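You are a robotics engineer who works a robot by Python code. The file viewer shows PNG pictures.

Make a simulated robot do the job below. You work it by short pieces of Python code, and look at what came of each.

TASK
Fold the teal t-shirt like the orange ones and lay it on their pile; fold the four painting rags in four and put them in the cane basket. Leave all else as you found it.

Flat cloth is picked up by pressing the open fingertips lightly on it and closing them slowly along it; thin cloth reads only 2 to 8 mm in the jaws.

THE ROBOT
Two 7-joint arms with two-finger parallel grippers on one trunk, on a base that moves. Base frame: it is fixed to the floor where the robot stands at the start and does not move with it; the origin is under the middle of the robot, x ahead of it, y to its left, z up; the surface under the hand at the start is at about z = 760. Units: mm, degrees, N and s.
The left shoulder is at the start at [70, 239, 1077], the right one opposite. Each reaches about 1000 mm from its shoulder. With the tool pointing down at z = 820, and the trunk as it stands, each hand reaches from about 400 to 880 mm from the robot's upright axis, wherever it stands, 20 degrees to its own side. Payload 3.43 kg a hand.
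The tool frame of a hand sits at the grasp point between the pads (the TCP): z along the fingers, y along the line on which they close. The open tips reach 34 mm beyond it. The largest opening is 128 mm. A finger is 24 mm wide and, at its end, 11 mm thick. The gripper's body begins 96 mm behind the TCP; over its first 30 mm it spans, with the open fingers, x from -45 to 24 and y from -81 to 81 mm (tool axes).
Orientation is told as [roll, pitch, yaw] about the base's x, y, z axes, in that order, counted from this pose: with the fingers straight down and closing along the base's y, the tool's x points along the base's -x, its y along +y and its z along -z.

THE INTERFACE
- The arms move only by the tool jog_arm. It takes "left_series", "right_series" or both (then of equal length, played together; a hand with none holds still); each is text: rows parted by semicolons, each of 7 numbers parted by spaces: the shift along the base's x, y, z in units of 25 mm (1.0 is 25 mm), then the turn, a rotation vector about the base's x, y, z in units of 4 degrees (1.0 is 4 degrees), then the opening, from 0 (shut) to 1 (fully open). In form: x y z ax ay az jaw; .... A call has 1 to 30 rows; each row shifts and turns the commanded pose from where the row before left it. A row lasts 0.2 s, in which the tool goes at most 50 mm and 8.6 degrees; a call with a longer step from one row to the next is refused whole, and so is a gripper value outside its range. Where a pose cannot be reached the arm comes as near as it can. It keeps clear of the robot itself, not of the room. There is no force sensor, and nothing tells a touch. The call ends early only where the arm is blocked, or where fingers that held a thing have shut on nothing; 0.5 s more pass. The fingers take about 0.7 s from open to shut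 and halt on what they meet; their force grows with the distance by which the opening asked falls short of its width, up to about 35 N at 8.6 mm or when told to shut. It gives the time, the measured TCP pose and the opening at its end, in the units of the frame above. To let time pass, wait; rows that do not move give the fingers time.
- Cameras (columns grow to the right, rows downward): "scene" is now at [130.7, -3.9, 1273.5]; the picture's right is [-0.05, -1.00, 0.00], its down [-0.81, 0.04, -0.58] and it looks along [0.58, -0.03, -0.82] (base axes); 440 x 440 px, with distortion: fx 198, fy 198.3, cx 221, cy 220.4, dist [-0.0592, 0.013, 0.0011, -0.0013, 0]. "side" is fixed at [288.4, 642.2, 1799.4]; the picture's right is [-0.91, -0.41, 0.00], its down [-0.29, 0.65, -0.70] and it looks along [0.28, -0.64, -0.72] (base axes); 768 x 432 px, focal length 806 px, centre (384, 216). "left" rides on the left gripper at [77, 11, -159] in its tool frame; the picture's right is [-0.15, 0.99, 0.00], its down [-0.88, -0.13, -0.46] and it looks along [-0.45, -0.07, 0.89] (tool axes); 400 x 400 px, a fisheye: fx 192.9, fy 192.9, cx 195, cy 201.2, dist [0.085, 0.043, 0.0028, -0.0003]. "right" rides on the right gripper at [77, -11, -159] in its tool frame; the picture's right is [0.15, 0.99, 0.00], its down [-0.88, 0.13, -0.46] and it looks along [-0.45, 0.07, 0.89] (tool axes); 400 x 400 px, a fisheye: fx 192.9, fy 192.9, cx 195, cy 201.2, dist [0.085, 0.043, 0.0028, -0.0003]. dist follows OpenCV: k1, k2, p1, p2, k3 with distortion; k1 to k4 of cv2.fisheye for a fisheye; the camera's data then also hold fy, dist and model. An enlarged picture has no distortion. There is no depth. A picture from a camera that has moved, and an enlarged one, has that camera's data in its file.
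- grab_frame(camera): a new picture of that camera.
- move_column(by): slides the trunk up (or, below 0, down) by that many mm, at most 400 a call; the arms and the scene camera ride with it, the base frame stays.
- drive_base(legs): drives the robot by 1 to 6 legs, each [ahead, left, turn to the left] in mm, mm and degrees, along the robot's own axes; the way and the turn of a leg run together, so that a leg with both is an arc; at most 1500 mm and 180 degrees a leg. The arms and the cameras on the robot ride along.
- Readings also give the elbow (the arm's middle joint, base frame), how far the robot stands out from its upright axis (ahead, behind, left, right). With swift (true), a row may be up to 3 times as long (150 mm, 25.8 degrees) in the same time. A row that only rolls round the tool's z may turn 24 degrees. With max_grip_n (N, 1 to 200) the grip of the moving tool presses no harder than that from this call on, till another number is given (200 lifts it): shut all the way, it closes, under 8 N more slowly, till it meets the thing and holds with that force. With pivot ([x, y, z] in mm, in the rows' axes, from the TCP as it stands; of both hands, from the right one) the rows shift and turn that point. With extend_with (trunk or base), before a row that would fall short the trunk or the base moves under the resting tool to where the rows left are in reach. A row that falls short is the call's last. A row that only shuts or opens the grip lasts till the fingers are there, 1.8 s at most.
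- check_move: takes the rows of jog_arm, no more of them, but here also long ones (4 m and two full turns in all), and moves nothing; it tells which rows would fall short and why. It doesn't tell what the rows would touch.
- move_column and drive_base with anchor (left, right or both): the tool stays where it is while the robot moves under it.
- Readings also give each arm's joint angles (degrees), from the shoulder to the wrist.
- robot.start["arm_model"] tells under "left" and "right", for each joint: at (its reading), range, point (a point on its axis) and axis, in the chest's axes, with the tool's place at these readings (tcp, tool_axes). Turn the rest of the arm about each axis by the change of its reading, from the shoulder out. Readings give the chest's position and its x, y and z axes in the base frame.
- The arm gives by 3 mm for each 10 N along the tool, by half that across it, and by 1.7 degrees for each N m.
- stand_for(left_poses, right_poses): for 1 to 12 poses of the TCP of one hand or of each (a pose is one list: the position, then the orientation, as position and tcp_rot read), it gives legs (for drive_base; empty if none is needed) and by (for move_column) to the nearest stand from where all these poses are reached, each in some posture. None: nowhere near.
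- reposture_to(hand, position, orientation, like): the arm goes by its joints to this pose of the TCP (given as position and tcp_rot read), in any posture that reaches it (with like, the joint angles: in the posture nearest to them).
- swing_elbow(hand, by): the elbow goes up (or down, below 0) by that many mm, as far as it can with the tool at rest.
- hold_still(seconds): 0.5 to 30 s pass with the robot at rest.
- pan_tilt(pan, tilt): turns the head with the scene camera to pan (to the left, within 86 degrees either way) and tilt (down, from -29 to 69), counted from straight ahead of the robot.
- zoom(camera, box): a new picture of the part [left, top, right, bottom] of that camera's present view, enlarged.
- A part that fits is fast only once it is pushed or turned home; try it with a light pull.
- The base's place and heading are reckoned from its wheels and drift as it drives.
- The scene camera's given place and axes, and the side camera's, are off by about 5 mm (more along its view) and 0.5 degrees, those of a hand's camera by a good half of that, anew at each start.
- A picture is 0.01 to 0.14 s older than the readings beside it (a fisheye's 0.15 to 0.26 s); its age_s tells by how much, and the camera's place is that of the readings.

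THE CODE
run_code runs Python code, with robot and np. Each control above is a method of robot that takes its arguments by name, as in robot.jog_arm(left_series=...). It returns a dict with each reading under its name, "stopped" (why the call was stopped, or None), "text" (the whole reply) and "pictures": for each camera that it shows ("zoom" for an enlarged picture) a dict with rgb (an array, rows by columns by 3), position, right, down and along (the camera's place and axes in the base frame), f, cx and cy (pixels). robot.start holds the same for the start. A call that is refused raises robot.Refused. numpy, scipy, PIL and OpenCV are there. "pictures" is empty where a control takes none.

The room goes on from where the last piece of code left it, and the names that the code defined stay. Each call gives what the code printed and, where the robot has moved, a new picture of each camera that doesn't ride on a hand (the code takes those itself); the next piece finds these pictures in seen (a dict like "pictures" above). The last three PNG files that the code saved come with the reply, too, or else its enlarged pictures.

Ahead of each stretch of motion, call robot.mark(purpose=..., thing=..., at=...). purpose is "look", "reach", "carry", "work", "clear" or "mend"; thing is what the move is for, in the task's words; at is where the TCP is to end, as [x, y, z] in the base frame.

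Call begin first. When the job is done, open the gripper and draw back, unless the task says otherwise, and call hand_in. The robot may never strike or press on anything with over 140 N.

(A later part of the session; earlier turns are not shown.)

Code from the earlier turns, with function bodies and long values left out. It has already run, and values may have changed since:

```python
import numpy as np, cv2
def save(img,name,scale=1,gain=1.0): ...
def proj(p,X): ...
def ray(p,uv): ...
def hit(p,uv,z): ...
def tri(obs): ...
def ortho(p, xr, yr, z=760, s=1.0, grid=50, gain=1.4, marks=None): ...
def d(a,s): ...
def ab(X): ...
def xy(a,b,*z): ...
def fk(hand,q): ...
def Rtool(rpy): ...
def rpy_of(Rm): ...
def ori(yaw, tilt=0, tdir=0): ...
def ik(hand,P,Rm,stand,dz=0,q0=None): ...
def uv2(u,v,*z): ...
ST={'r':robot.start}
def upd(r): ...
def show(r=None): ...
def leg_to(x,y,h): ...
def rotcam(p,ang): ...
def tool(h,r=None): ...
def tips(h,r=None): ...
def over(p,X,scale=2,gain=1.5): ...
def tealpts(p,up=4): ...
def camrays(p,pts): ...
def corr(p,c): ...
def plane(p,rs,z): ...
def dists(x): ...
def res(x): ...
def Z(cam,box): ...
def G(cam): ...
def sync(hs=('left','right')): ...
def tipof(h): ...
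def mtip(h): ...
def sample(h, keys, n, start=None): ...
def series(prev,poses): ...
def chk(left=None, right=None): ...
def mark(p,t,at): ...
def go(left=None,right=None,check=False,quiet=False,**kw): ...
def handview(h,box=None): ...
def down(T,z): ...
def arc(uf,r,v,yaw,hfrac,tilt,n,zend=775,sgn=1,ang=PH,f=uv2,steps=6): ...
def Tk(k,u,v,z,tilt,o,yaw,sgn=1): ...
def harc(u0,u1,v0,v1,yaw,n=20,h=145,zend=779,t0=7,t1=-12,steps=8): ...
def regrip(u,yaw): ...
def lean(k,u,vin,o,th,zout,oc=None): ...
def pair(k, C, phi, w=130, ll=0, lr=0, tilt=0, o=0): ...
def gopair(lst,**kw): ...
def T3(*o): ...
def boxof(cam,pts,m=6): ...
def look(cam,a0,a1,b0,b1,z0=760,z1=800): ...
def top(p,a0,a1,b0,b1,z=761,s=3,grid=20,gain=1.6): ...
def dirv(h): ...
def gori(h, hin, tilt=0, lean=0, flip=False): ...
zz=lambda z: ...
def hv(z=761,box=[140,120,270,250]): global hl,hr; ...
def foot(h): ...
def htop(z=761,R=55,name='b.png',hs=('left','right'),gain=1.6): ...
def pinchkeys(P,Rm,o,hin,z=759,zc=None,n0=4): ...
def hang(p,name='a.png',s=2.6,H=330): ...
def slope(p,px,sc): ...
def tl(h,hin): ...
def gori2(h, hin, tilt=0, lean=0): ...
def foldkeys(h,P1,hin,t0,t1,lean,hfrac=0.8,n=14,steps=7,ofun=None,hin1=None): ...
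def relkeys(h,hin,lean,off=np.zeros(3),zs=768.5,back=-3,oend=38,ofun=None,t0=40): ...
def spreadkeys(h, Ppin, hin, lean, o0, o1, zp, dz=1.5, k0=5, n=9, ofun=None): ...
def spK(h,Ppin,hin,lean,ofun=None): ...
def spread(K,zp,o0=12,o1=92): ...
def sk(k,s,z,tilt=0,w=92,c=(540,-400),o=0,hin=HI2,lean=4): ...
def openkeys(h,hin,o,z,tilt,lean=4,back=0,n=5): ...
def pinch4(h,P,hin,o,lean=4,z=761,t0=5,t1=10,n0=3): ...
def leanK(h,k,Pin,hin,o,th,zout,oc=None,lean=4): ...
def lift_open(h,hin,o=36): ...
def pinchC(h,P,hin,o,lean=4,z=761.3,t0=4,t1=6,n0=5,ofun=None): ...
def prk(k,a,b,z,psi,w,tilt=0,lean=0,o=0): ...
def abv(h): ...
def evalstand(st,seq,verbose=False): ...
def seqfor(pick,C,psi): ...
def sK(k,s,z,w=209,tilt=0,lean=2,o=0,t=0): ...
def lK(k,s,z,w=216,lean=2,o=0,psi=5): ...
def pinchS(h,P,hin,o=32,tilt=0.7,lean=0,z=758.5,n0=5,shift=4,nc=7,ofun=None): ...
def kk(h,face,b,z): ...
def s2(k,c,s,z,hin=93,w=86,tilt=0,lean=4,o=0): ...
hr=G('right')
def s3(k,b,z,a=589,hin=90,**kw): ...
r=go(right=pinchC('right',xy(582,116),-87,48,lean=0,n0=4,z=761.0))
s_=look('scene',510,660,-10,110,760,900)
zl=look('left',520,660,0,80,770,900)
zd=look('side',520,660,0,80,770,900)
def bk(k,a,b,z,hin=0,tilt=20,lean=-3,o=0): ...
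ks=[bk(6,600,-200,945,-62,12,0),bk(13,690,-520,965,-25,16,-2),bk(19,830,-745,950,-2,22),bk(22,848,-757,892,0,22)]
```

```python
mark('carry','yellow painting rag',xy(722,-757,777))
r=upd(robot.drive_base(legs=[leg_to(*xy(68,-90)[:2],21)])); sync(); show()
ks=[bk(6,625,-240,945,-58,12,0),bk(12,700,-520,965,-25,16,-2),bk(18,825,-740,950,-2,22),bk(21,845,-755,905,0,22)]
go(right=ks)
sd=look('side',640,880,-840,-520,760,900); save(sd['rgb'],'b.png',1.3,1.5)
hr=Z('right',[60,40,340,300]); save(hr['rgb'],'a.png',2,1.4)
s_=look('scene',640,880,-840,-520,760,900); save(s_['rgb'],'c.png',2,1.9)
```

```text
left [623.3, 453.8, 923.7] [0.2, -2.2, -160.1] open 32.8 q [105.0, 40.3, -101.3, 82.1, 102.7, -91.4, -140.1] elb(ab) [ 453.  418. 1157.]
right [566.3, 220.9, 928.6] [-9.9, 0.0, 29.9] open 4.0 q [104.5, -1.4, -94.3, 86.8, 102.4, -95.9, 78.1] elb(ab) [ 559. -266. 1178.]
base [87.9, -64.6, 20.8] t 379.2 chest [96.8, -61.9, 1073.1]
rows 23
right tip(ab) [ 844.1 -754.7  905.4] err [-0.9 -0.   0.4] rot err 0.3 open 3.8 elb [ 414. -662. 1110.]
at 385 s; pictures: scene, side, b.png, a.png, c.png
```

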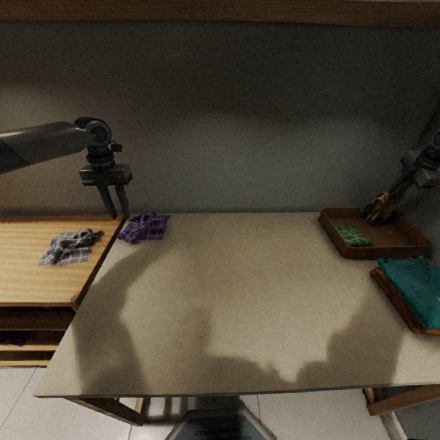

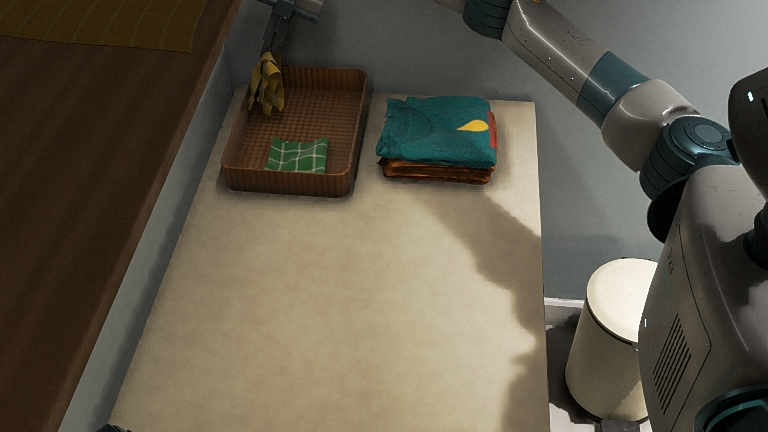

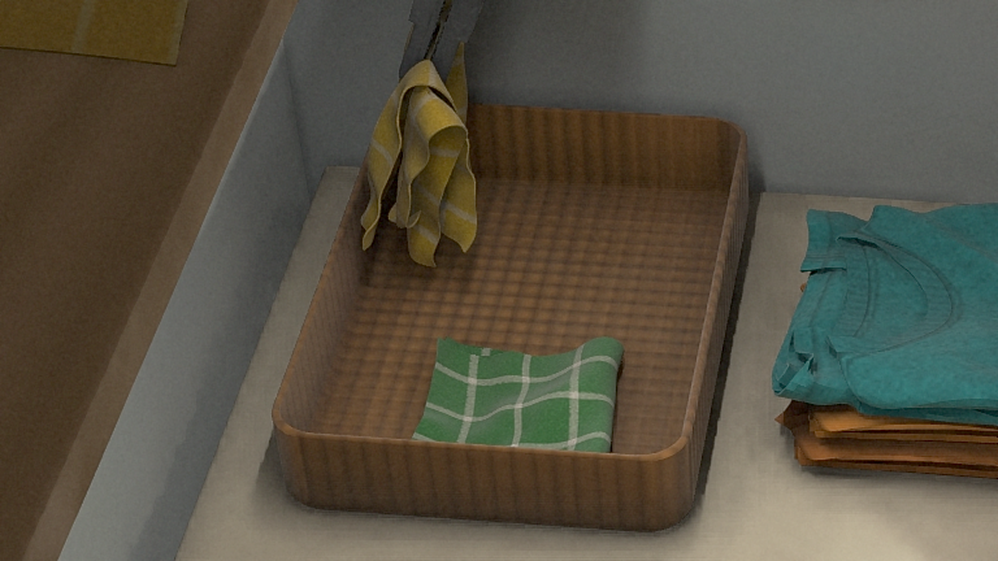

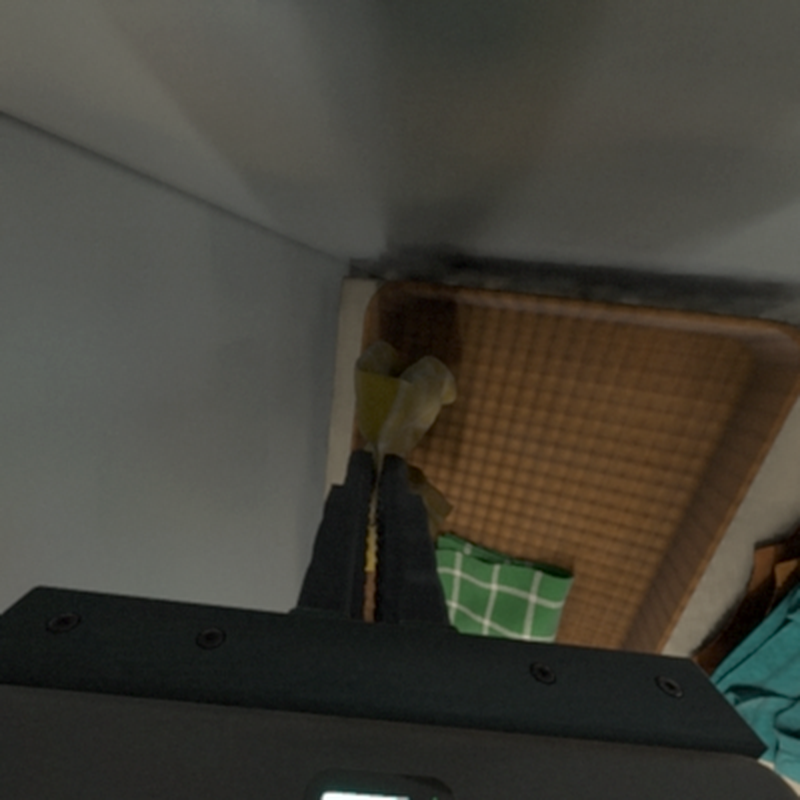

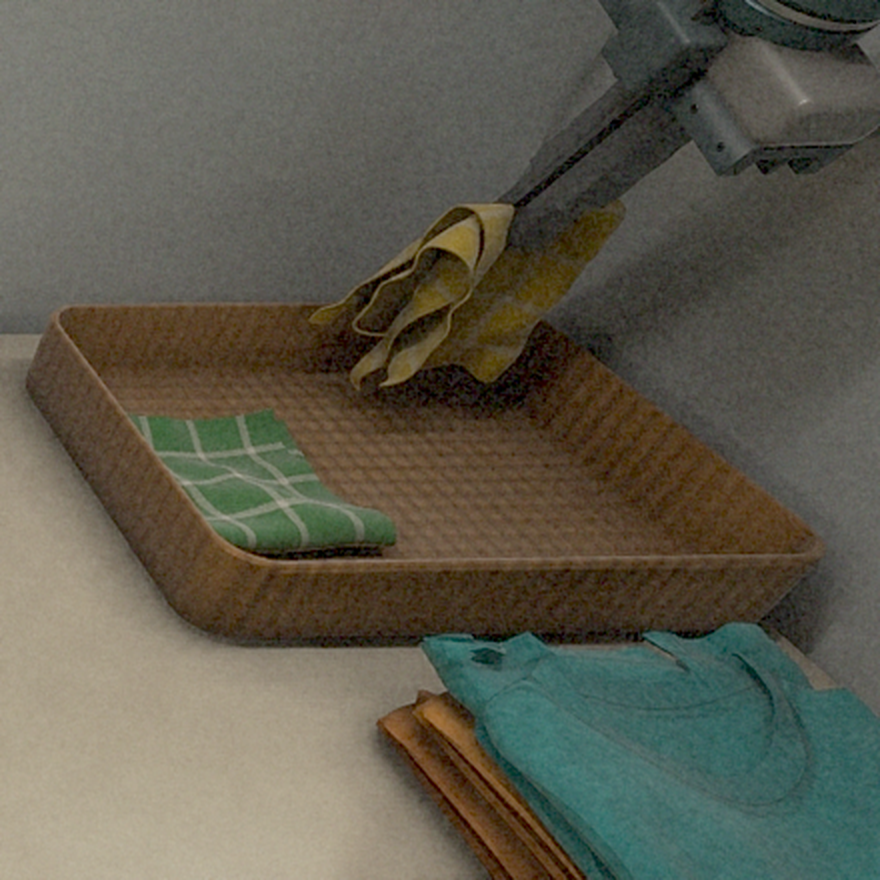

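```python
save(np.hstack([top(hr,630,900,-870,-600,z=766,s=2.8,grid=20,gain=1.8),top(s_,630,900,-870,-600,z=766,s=2.8,grid=20,gain=1.9)]),'a.png')
for px,py in [((352,380),(433,265)),((385,385),(467,250)),((310,320),(365,248))]:
    print(T3((s_,px,2),(sd,py,1.3)))
```

```text
(array([ 818.6, -687.9,  819.4]), array([2.8, 2.8]))
(array([ 796.9, -688.1,  832.5]), array([2.7, 2.7]))
(array([ 854.4, -673.5,  839.9]), array([3.3, 3.3]))
at 385 s; pictures: a.png
```

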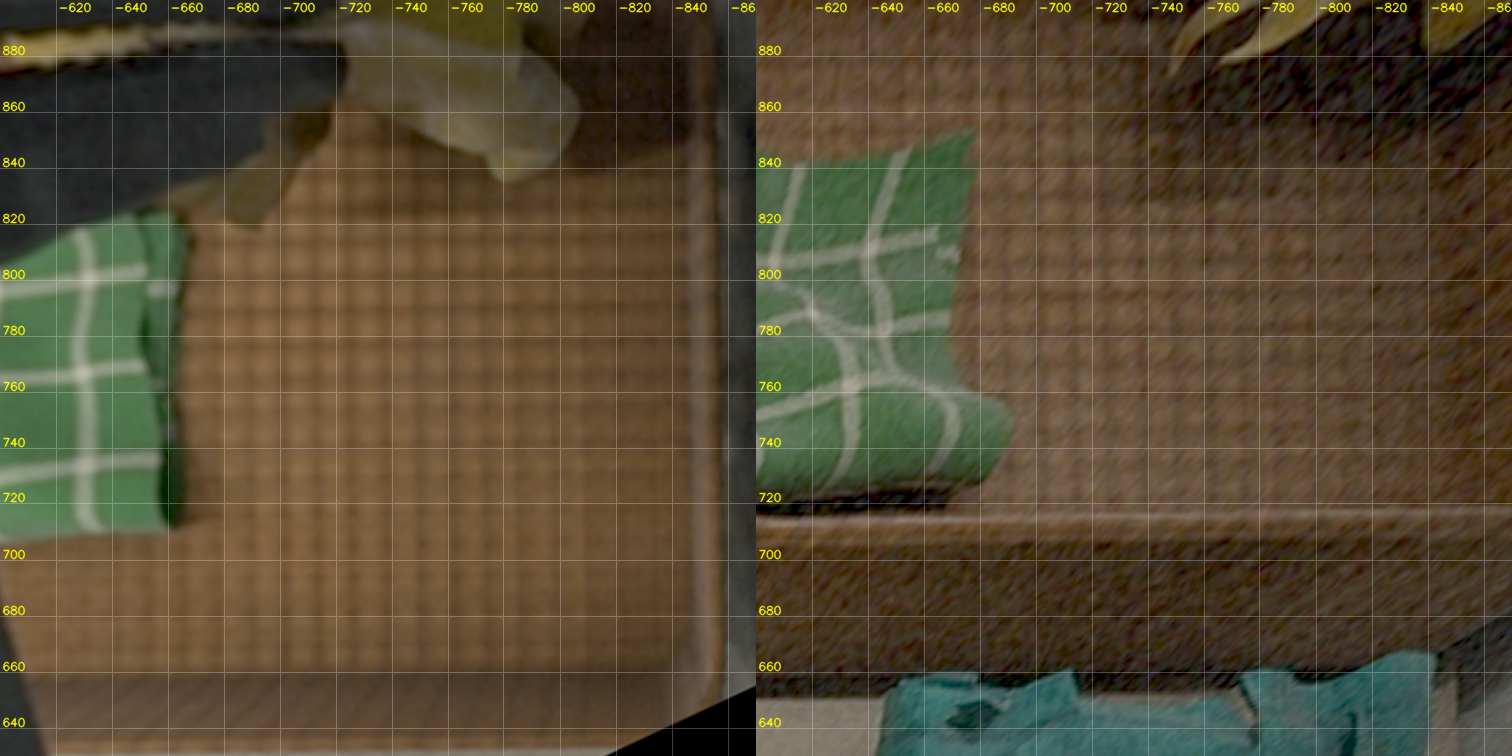

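```python
go(right=[bk(3,820,-752,876,0,24),bk(6,778,-752,848,0,26),bk(9,742,-752,812,0,26),bk(13,716,-752,779,0,24)])
sd=look('side',640,880,-840,-600,760,830); save(sd['rgb'],'b.png',1.3,1.6)
hr=Z('right',[60,60,300,300]); save(hr['rgb'],'a.png',2,1.6)
s_=look('scene',640,880,-840,-620,760,830); save(s_['rgb'],'c.png',2,1.9)
```

```text
right tip(ab) [ 715.3 -750.7  779.1] err [-1.1  1.   0.1] rot err 0.4 open 3.8 elb [ 266. -739. 1066.]
at 388 s; pictures: scene, side, b.png, a.png, c.png
```

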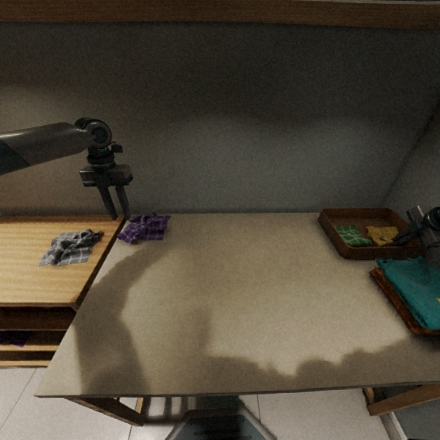

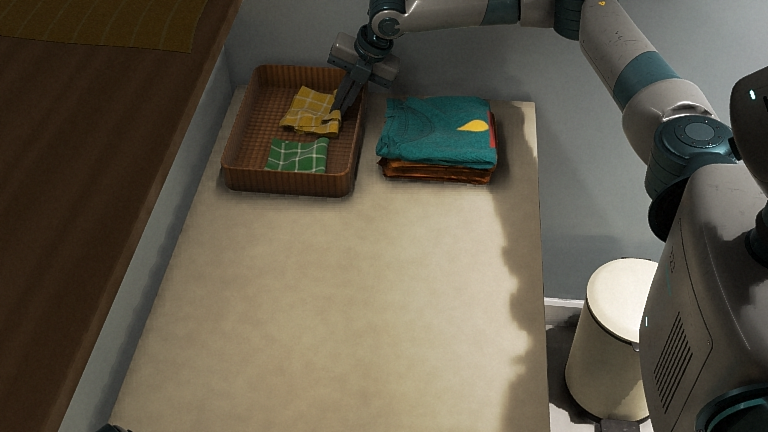

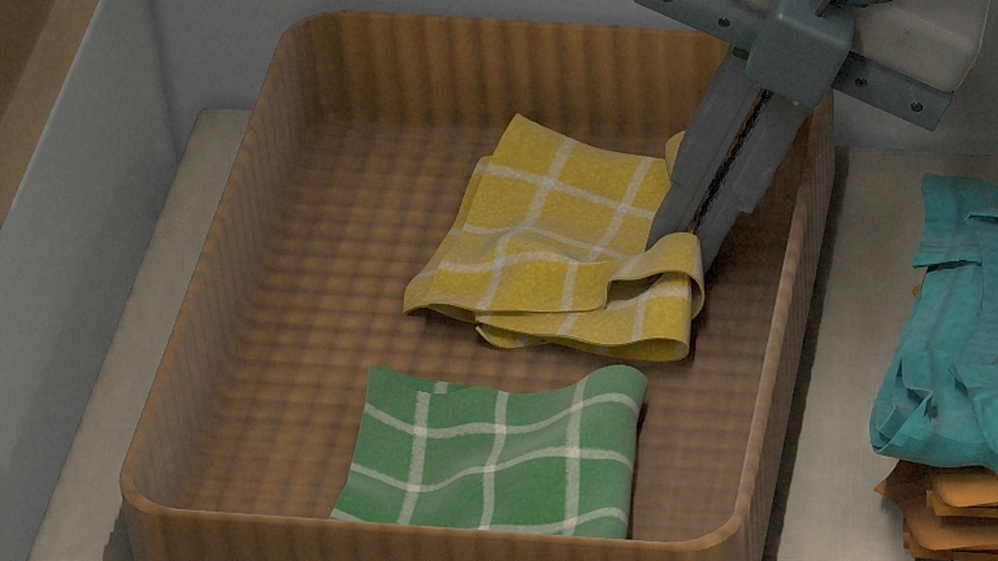

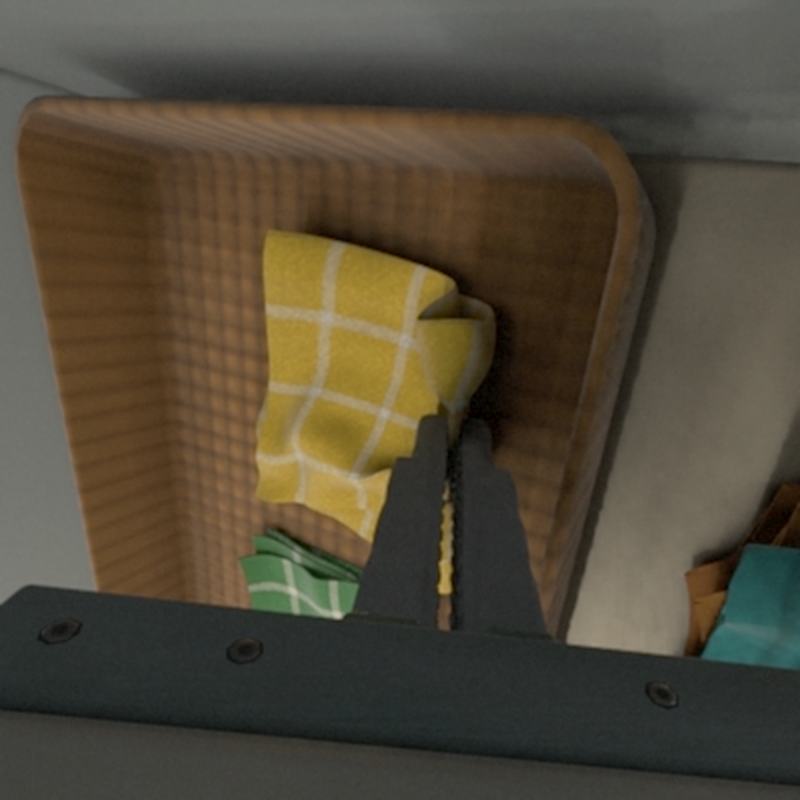

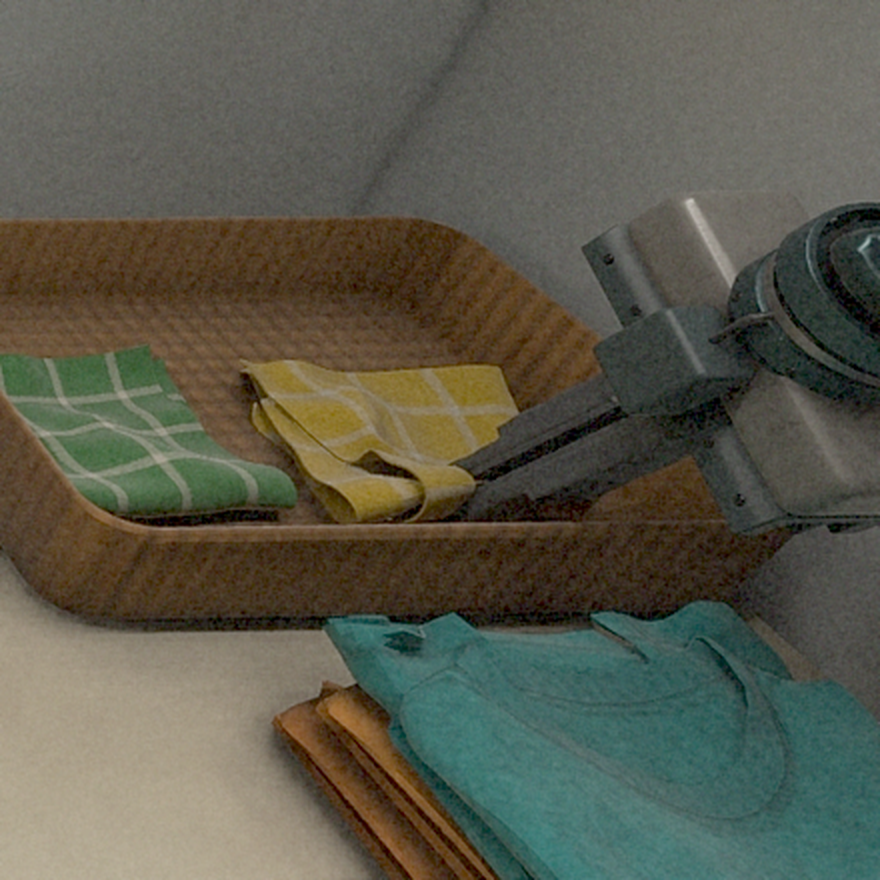

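```python
mark('clear','yellow painting rag',xy(660,-500,940))
go(right=[bk(4,703,-752,777,0,8,o=28),bk(7,697,-752,786,0,6,o=28),bk(10,700,-750,855,0,8,o=28),bk(14,680,-660,925,-15,8,o=30)])
sd=look('side',640,880,-840,-600,760,830); save(sd['rgb'],'b.png',1.3,1.6)
hr=G('right'); save(top(hr,640,880,-850,-540,z=770,s=3,gain=1.8),'a.png')
g=G('scene'); save(Z('scene',[0,330,300,440])['rgb'],'c.png',2.5,1.6)
```

```text
right tip(ab) [ 679.2 -659.9  925.4] err [-0.8 -0.2  0.4] rot err 0.2 open 31.0 elb [ 324. -716. 1115.]
at 392 s; pictures: scene, side, b.png, a.png, c.png
```

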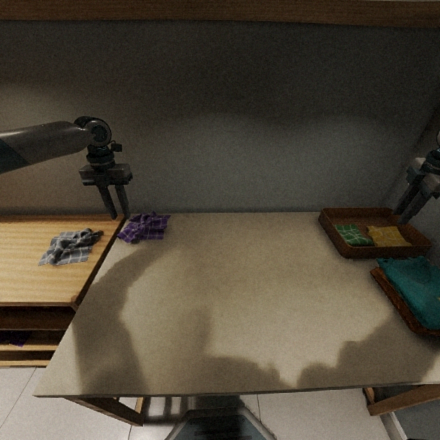

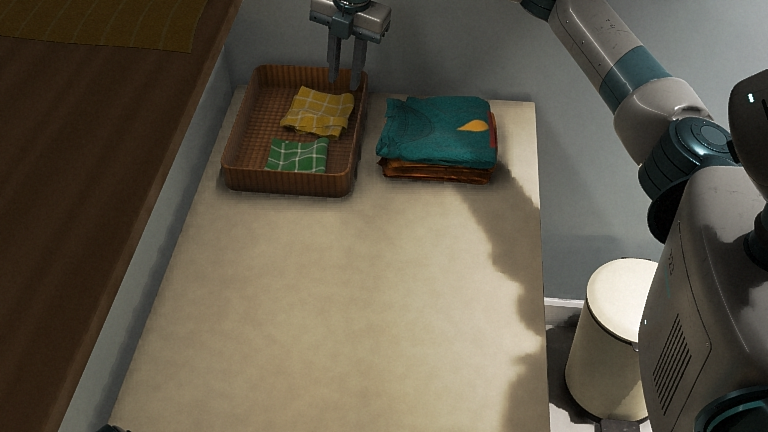

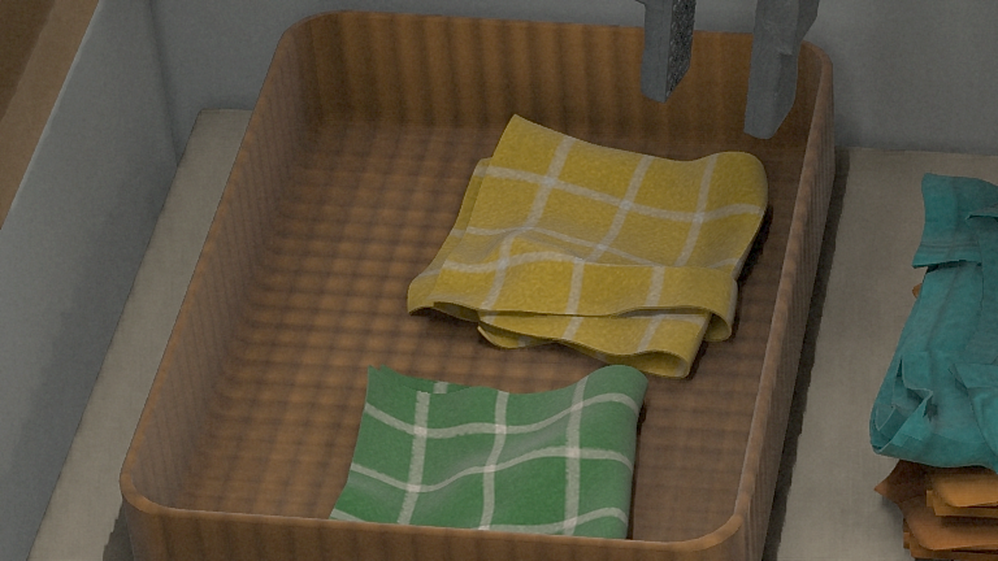

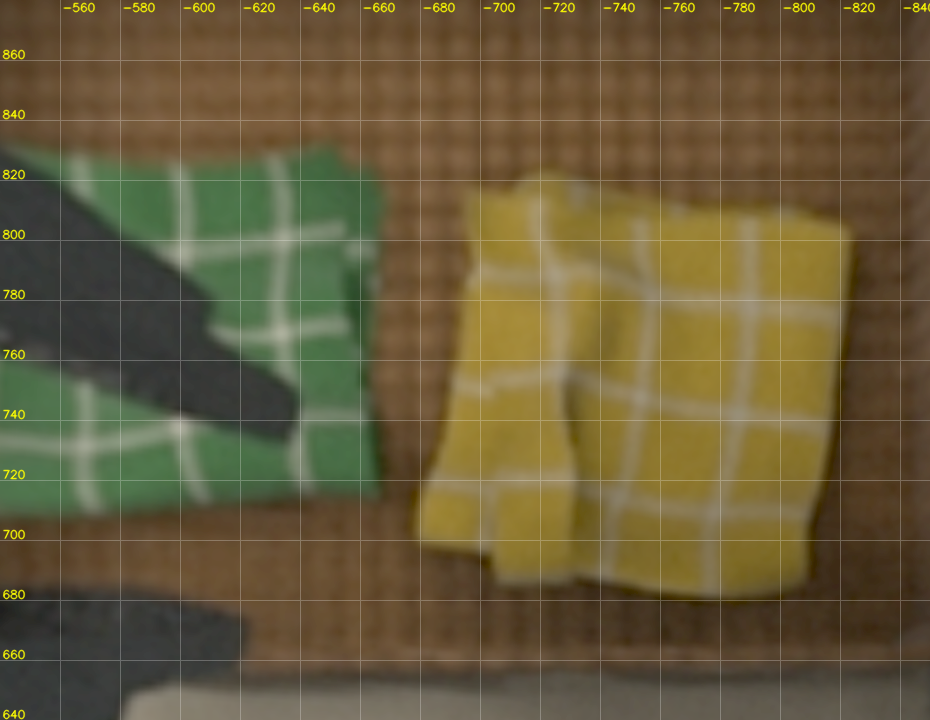

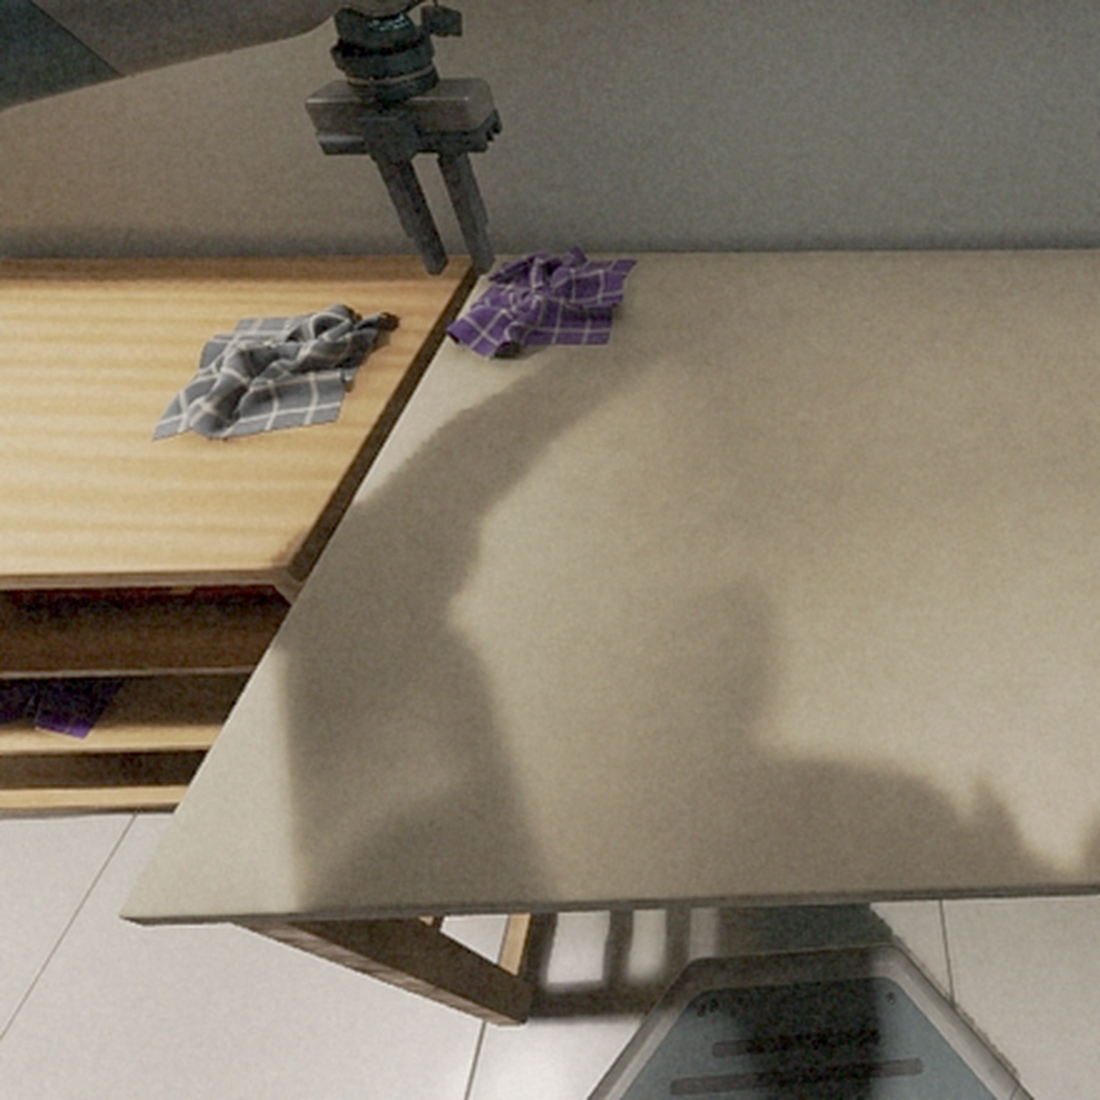

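```python
zz_=Z('scene',[0,330,300,440])
for px in [(525,1022),(497,1025),(690,958),(890,947),(590,1098)]:
    print(px,ab(hit(zz_,d(px,2.5),0)).round(0),ab(hit(zz_,d(px,2.5),150)).round(0))
sp2=look('scene',720,940,90,330,760,790); save(top(sp2,720,950,80,330,z=762,s=3.4,gain=1.9),'a.png')
lp=look('left',720,940,90,330,760,790); save(top(lp,720,950,80,330,z=762,s=3.4,gain=1.4),'b.png')
def seq2(C,psi=90):
    C=np.array(C,float); n=abv(psi+90); e=abv(psi)
    S=[((0,xy(730,250,890),gori('left',90),0),(0,xy(770,150,759),gori('right',90),0)),
       ((0,xy(745,150,759),gori('left',90),0),(0,xy(520,150,775),gori('right',90),0)),
       prk(0,*(C-n*95),1005,psi,220),prk(0,*(C+n*62),856,psi,220),prk(0,*(C-n*25),762,psi,220),
       prk(0,*(C+e*112),760,psi-90,88,lean=4),prk(0,*C,850,psi-90,88,lean=4),prk(0,*(C-e*135),772,psi-90,88,lean=4)]
    return S
for st,C,psi in [((80,0,5),(590,20),90),((70,30,0),(580,30),90),((60,60,0),(570,40),90),((70,20,5),(560,50),100)]:
    evalstand(st,seq2(C,psi))
```

```text
(525, 1022) [310. 265.   0.] [299. 223. 150.]
(497, 1025) [307. 299.   0.] [297. 254. 150.]
(690, 958) [367.  61.   0.] [349.  44. 150.]
(890, 947) [ 375. -210.    0.] [ 356. -196.  150.]
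(590, 1098) [247. 166.   0.] [243. 137. 150.]
(80, 0, 5) 
  l 0/26(j6) 0/36(j6) 0/29(j6) 0/18(j4) 0/28(j3) 0/35(j3) 0/34(j2) 0/16(j2)
  r 0/19(j2) 0/24(j2) 0/3(j6) 0/13(j4) 0/19(j6) 0/6(j6) 0/3(j6) 0/8(j6)
(70, 30, 0) 
  l 0/26(j6) 0/36(j6) 0/29(j6) 0/15(j4) 0/27(j3) 0/34(j3) 0/37(j6) 0/19(j2)
  r 0/14(j2) 0/23(j2) 0/3(j6) 0/13(j6) 0/19(j6) 0/5(j6) 0/3(j6) 0/8(j6)
(60, 60, 0) 
  l 0/26(j6) 0/36(j6) 0/30(j6) 0/16(j4) 0/27(j3) 0/33(j3) 0/35(j2) 0/16(j2)
  r 0/17(j2) 0/25(j6) 0/3(j6) 0/13(j6) 0/19(j6) 0/5(j6) 0/3(j6) 0/9(j6)
(70, 20, 5) 
  l 0/26(j6) 0/36(j6) 0/33(j3) 0/12(j4) 0/23(j3) 0/30(j3) 0/36(j2) 0/18(j2)
  r 0/21(j2) 0/25(j6) 0/3(j6) 0/12(j6) 0/19(j6) 0/3(j6) 0/3(j6) 0/9(j6)
at 392 s; pictures: a.png, b.png
```

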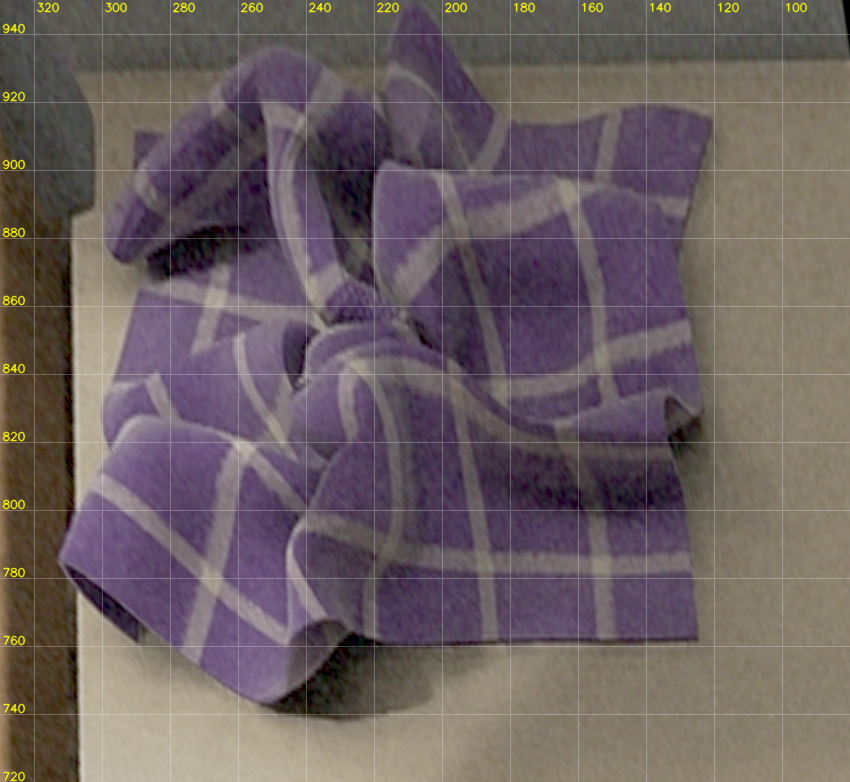

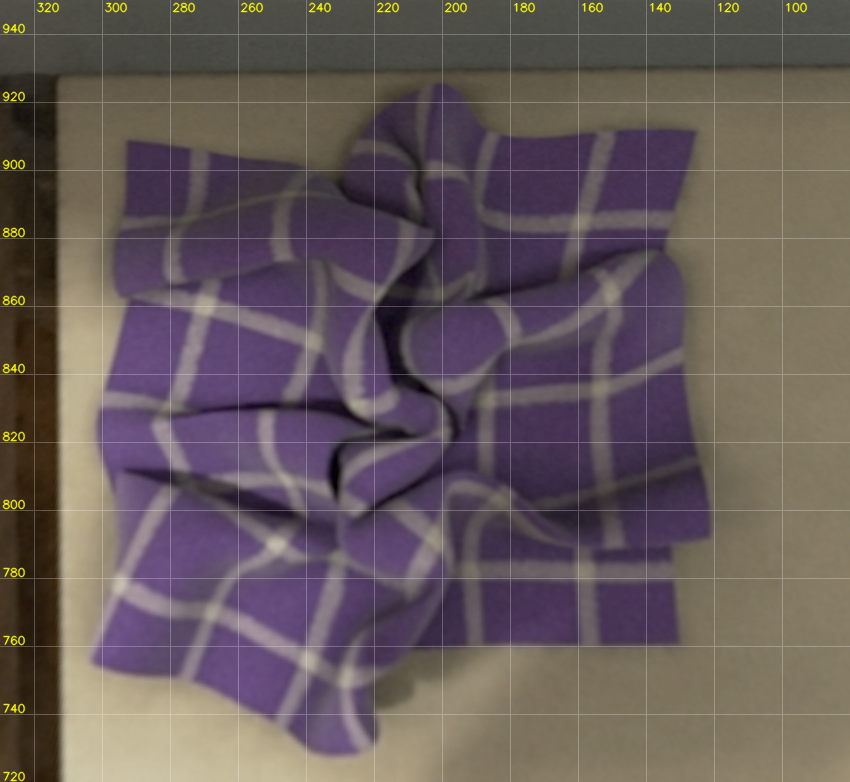

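```python
mark('reach','purple painting rag',xy(775,152,785))
r=upd(robot.drive_base(legs=[leg_to(*xy(66,0)[:2],22.3)])); sync(); show()
print(ab(mtip('left')),ab(mtip('right')))
go(right=[(8,xy(690,-250,905),gori('right',130,0,0),32),(16,xy(755,90,840),gori('right',95,0.7,0),32),(20,xy(774,151,787),gori('right',90,0.7,0),32)])
hv(762,box=[130,100,280,250]); htop(762,R=50,hs=('right',))
```

```text
left [582.9, 551.7, 924.5] [0.1, -2.1, -158.4] open 32.8 q [105.0, 40.3, -101.3, 81.9, 102.8, -91.5, -140.2] elb(ab) [ 441.  517. 1155.]
right [831.8, -306.1, 959.4] [-7.8, 2.8, 94.5] open 31.0 q [105.6, 71.6, -91.5, 88.3, 87.7, -98.4, -56.5] elb(ab) [ 344. -620. 1115.]
base [70.8, 15.8, 22.6] t 393.6 chest [71.2, 19.9, 1071.1]
[725.4 340.6 890.5] [ 697.7 -554.5  925.8]
rows 21
right tip(ab) [774.9 151.2 787.6] err [0.8 0.5 0.6] rot err 0.4 open 31.0 elb [ 571. -126. 1078.]
at 399 s; pictures: scene, side, a.png, b.png
```

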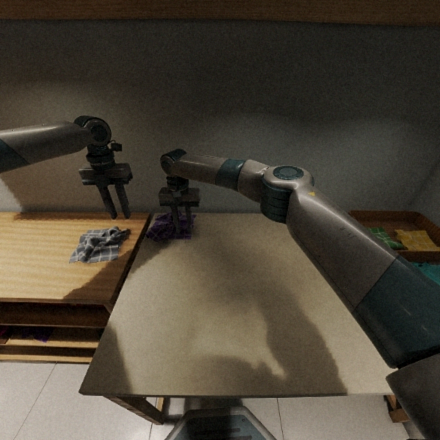

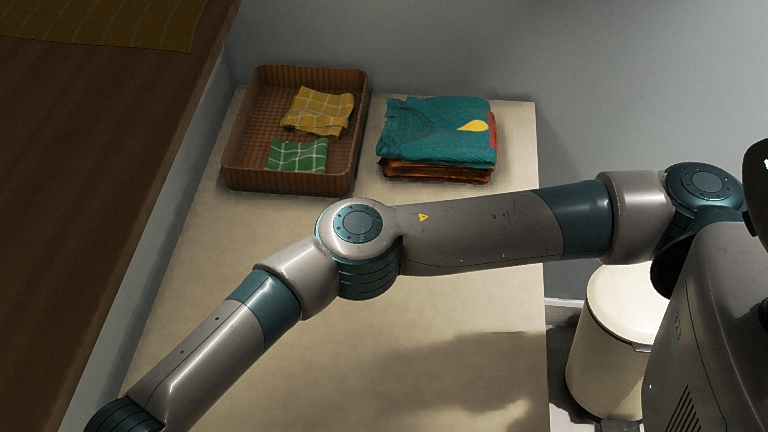

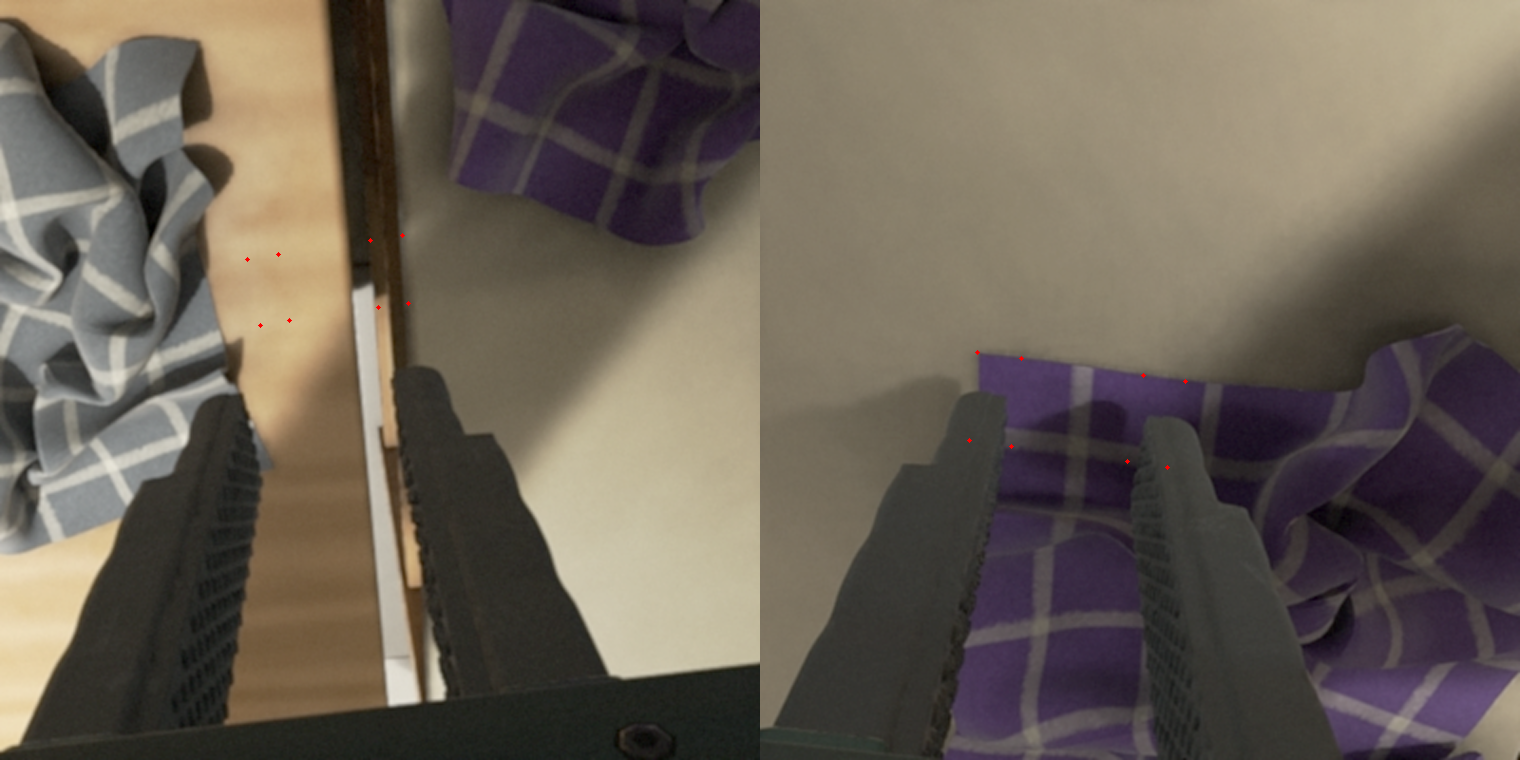

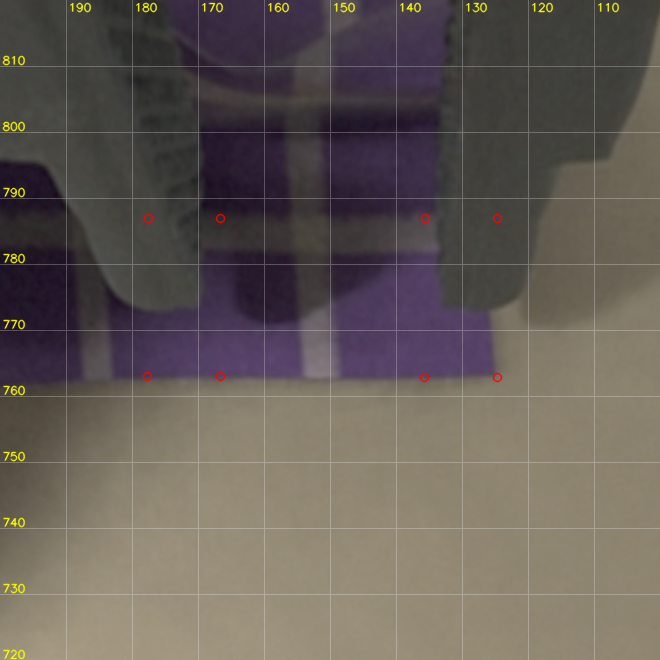

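```python
gL=look('left',620,850,360,590,740,790); gS=look('scene',620,850,360,590,740,790)
mark('reach','purple painting rag',xy(778,150,759))
r=go(right=[(2,xy(777.7,147.5,775),None,32)]+pinchS('right',xy(777.7,147.5),90,n0=5))
hv(762,box=[150,130,250,230])
```

```text
right tip(ab) [779.3 149.5 761.2] err [ 2.1 -1.4  2.7] rot err 0.4 open 8.6 elb [ 571. -121. 1064.]
at 408 s; pictures: scene, side, a.png
```

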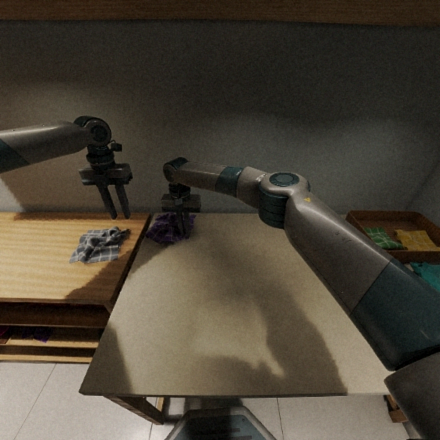

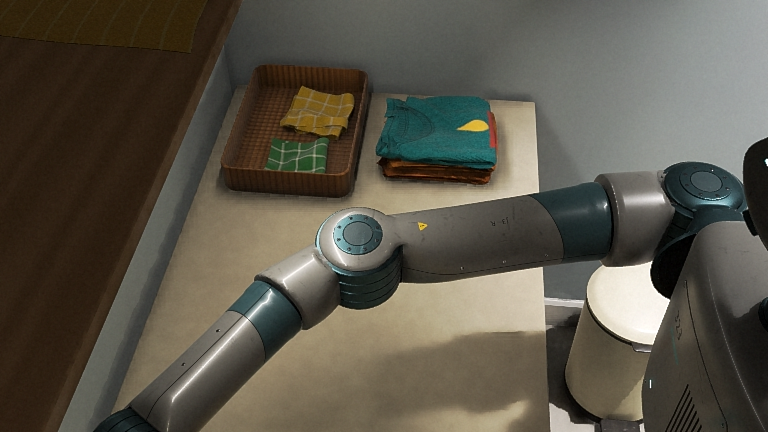

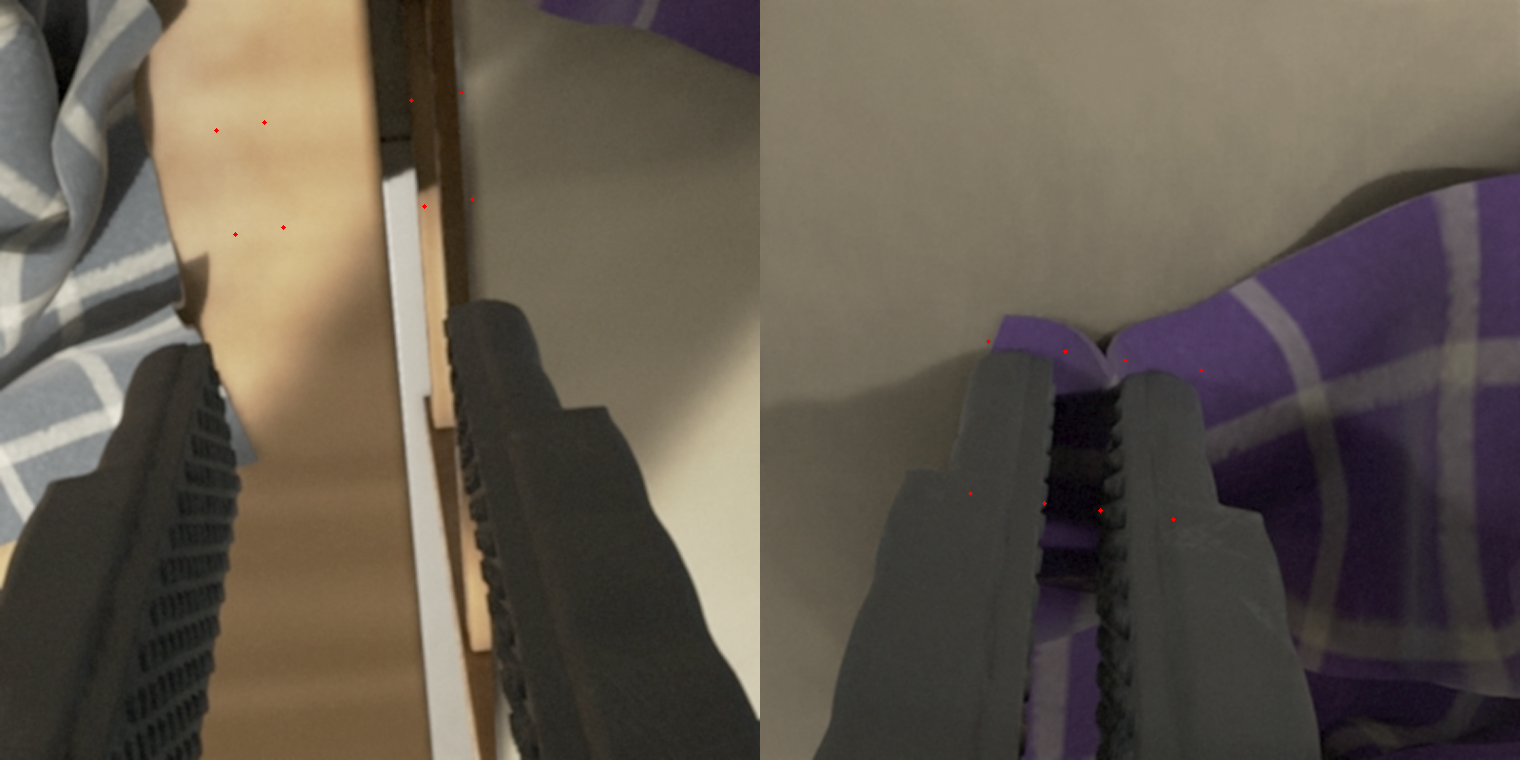

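```python
mark('mend','purple painting rag',xy(769,151,759))
r=go(right=[(2,xy(777,150,764),None,28),(4,xy(768,149,766),None,32)]+pinchS('right',xy(767.5,149),90,o=32,n0=6,shift=3))
hv(762,box=[150,130,250,230])
```

```text
right tip(ab) [768.8 151.5 761.1] err [ 1.4 -0.1  2.6] rot err 0.4 open 2.3 elb [ 572. -128. 1064.]
at 413 s; pictures: scene, side, a.png
```

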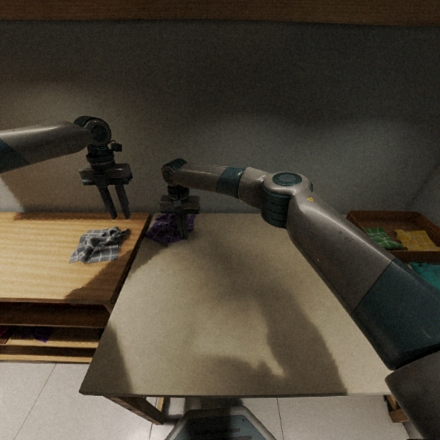

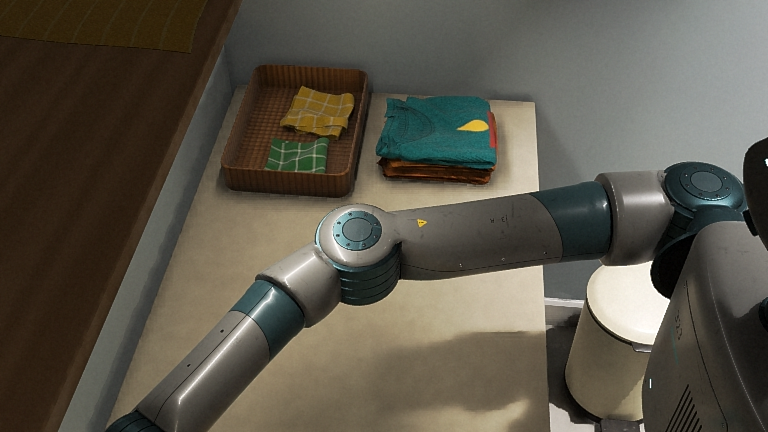

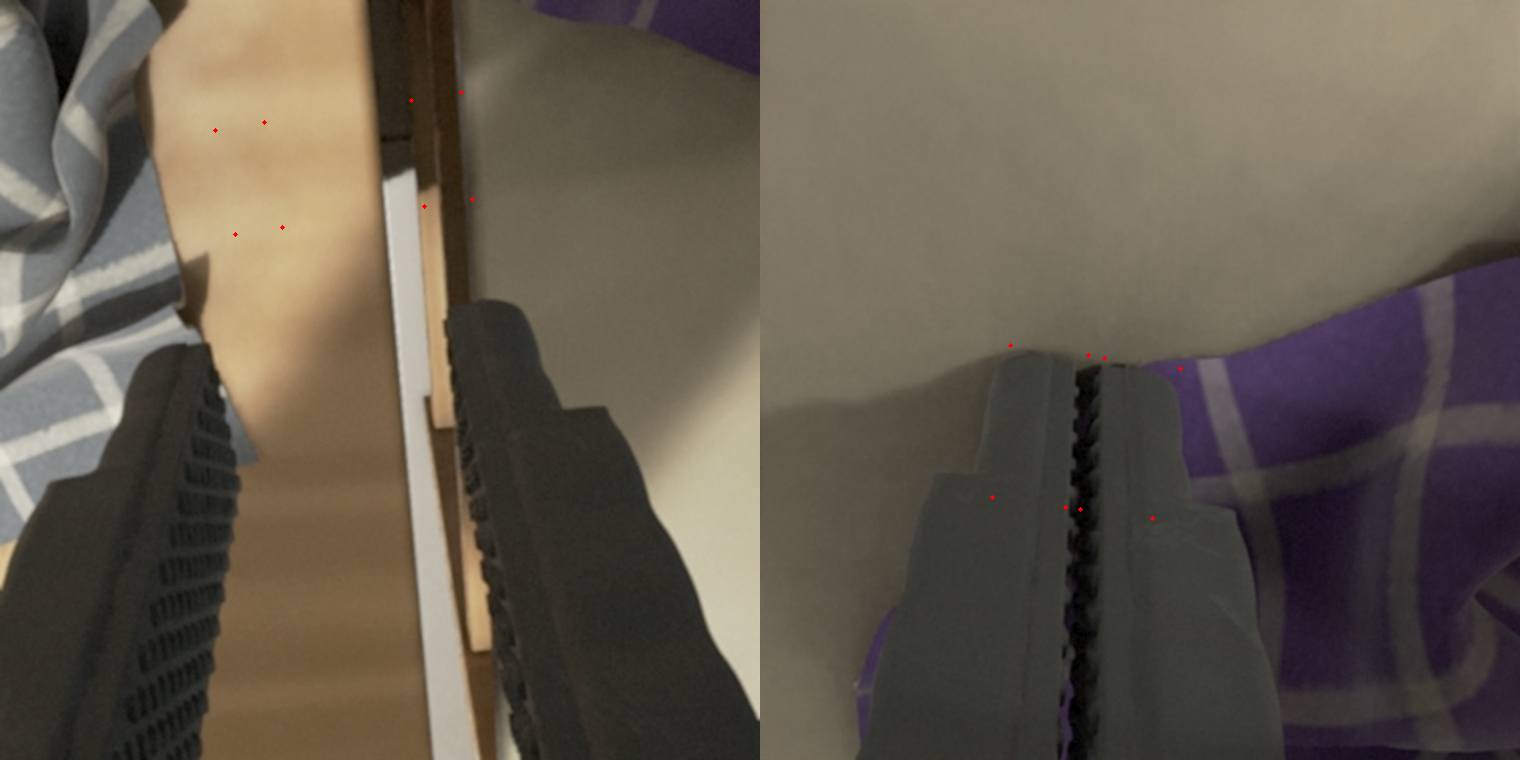

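```python
mark('work','purple painting rag',xy(528,150,775))
go(right=[(2,xy(762,151,770),None,0),(16,xy(528,150,776),gori('right',90),0)],
   left=[(8,xy(732,335,890),None,32),(16,xy(760,200,845),gori('left',90,0.7,0),32)])
hv(762,box=[100,80,320,280]); 
zl=G('left'); save(top(zl,640,900,80,330,z=762,s=3.2,gain=1.5,grid=10),'b.png')
s_=look('scene',500,900,80,330,760,800); save(s_['rgb'],'c.png',2,1.9)
```

```text
left tip(ab) [760.  202.2 843.8] err [-0.7  2.1 -1.2] rot err 0.1 open 32.8 elb [ 505.  425. 1138.]
right tip(ab) [528.9 149.7 776.2] err [ 1.  -0.   0.2] rot err 0.2 open 2.3 elb [ 582. -182. 1094.]
at 417 s; pictures: scene, side, a.png, b.png, c.png
```

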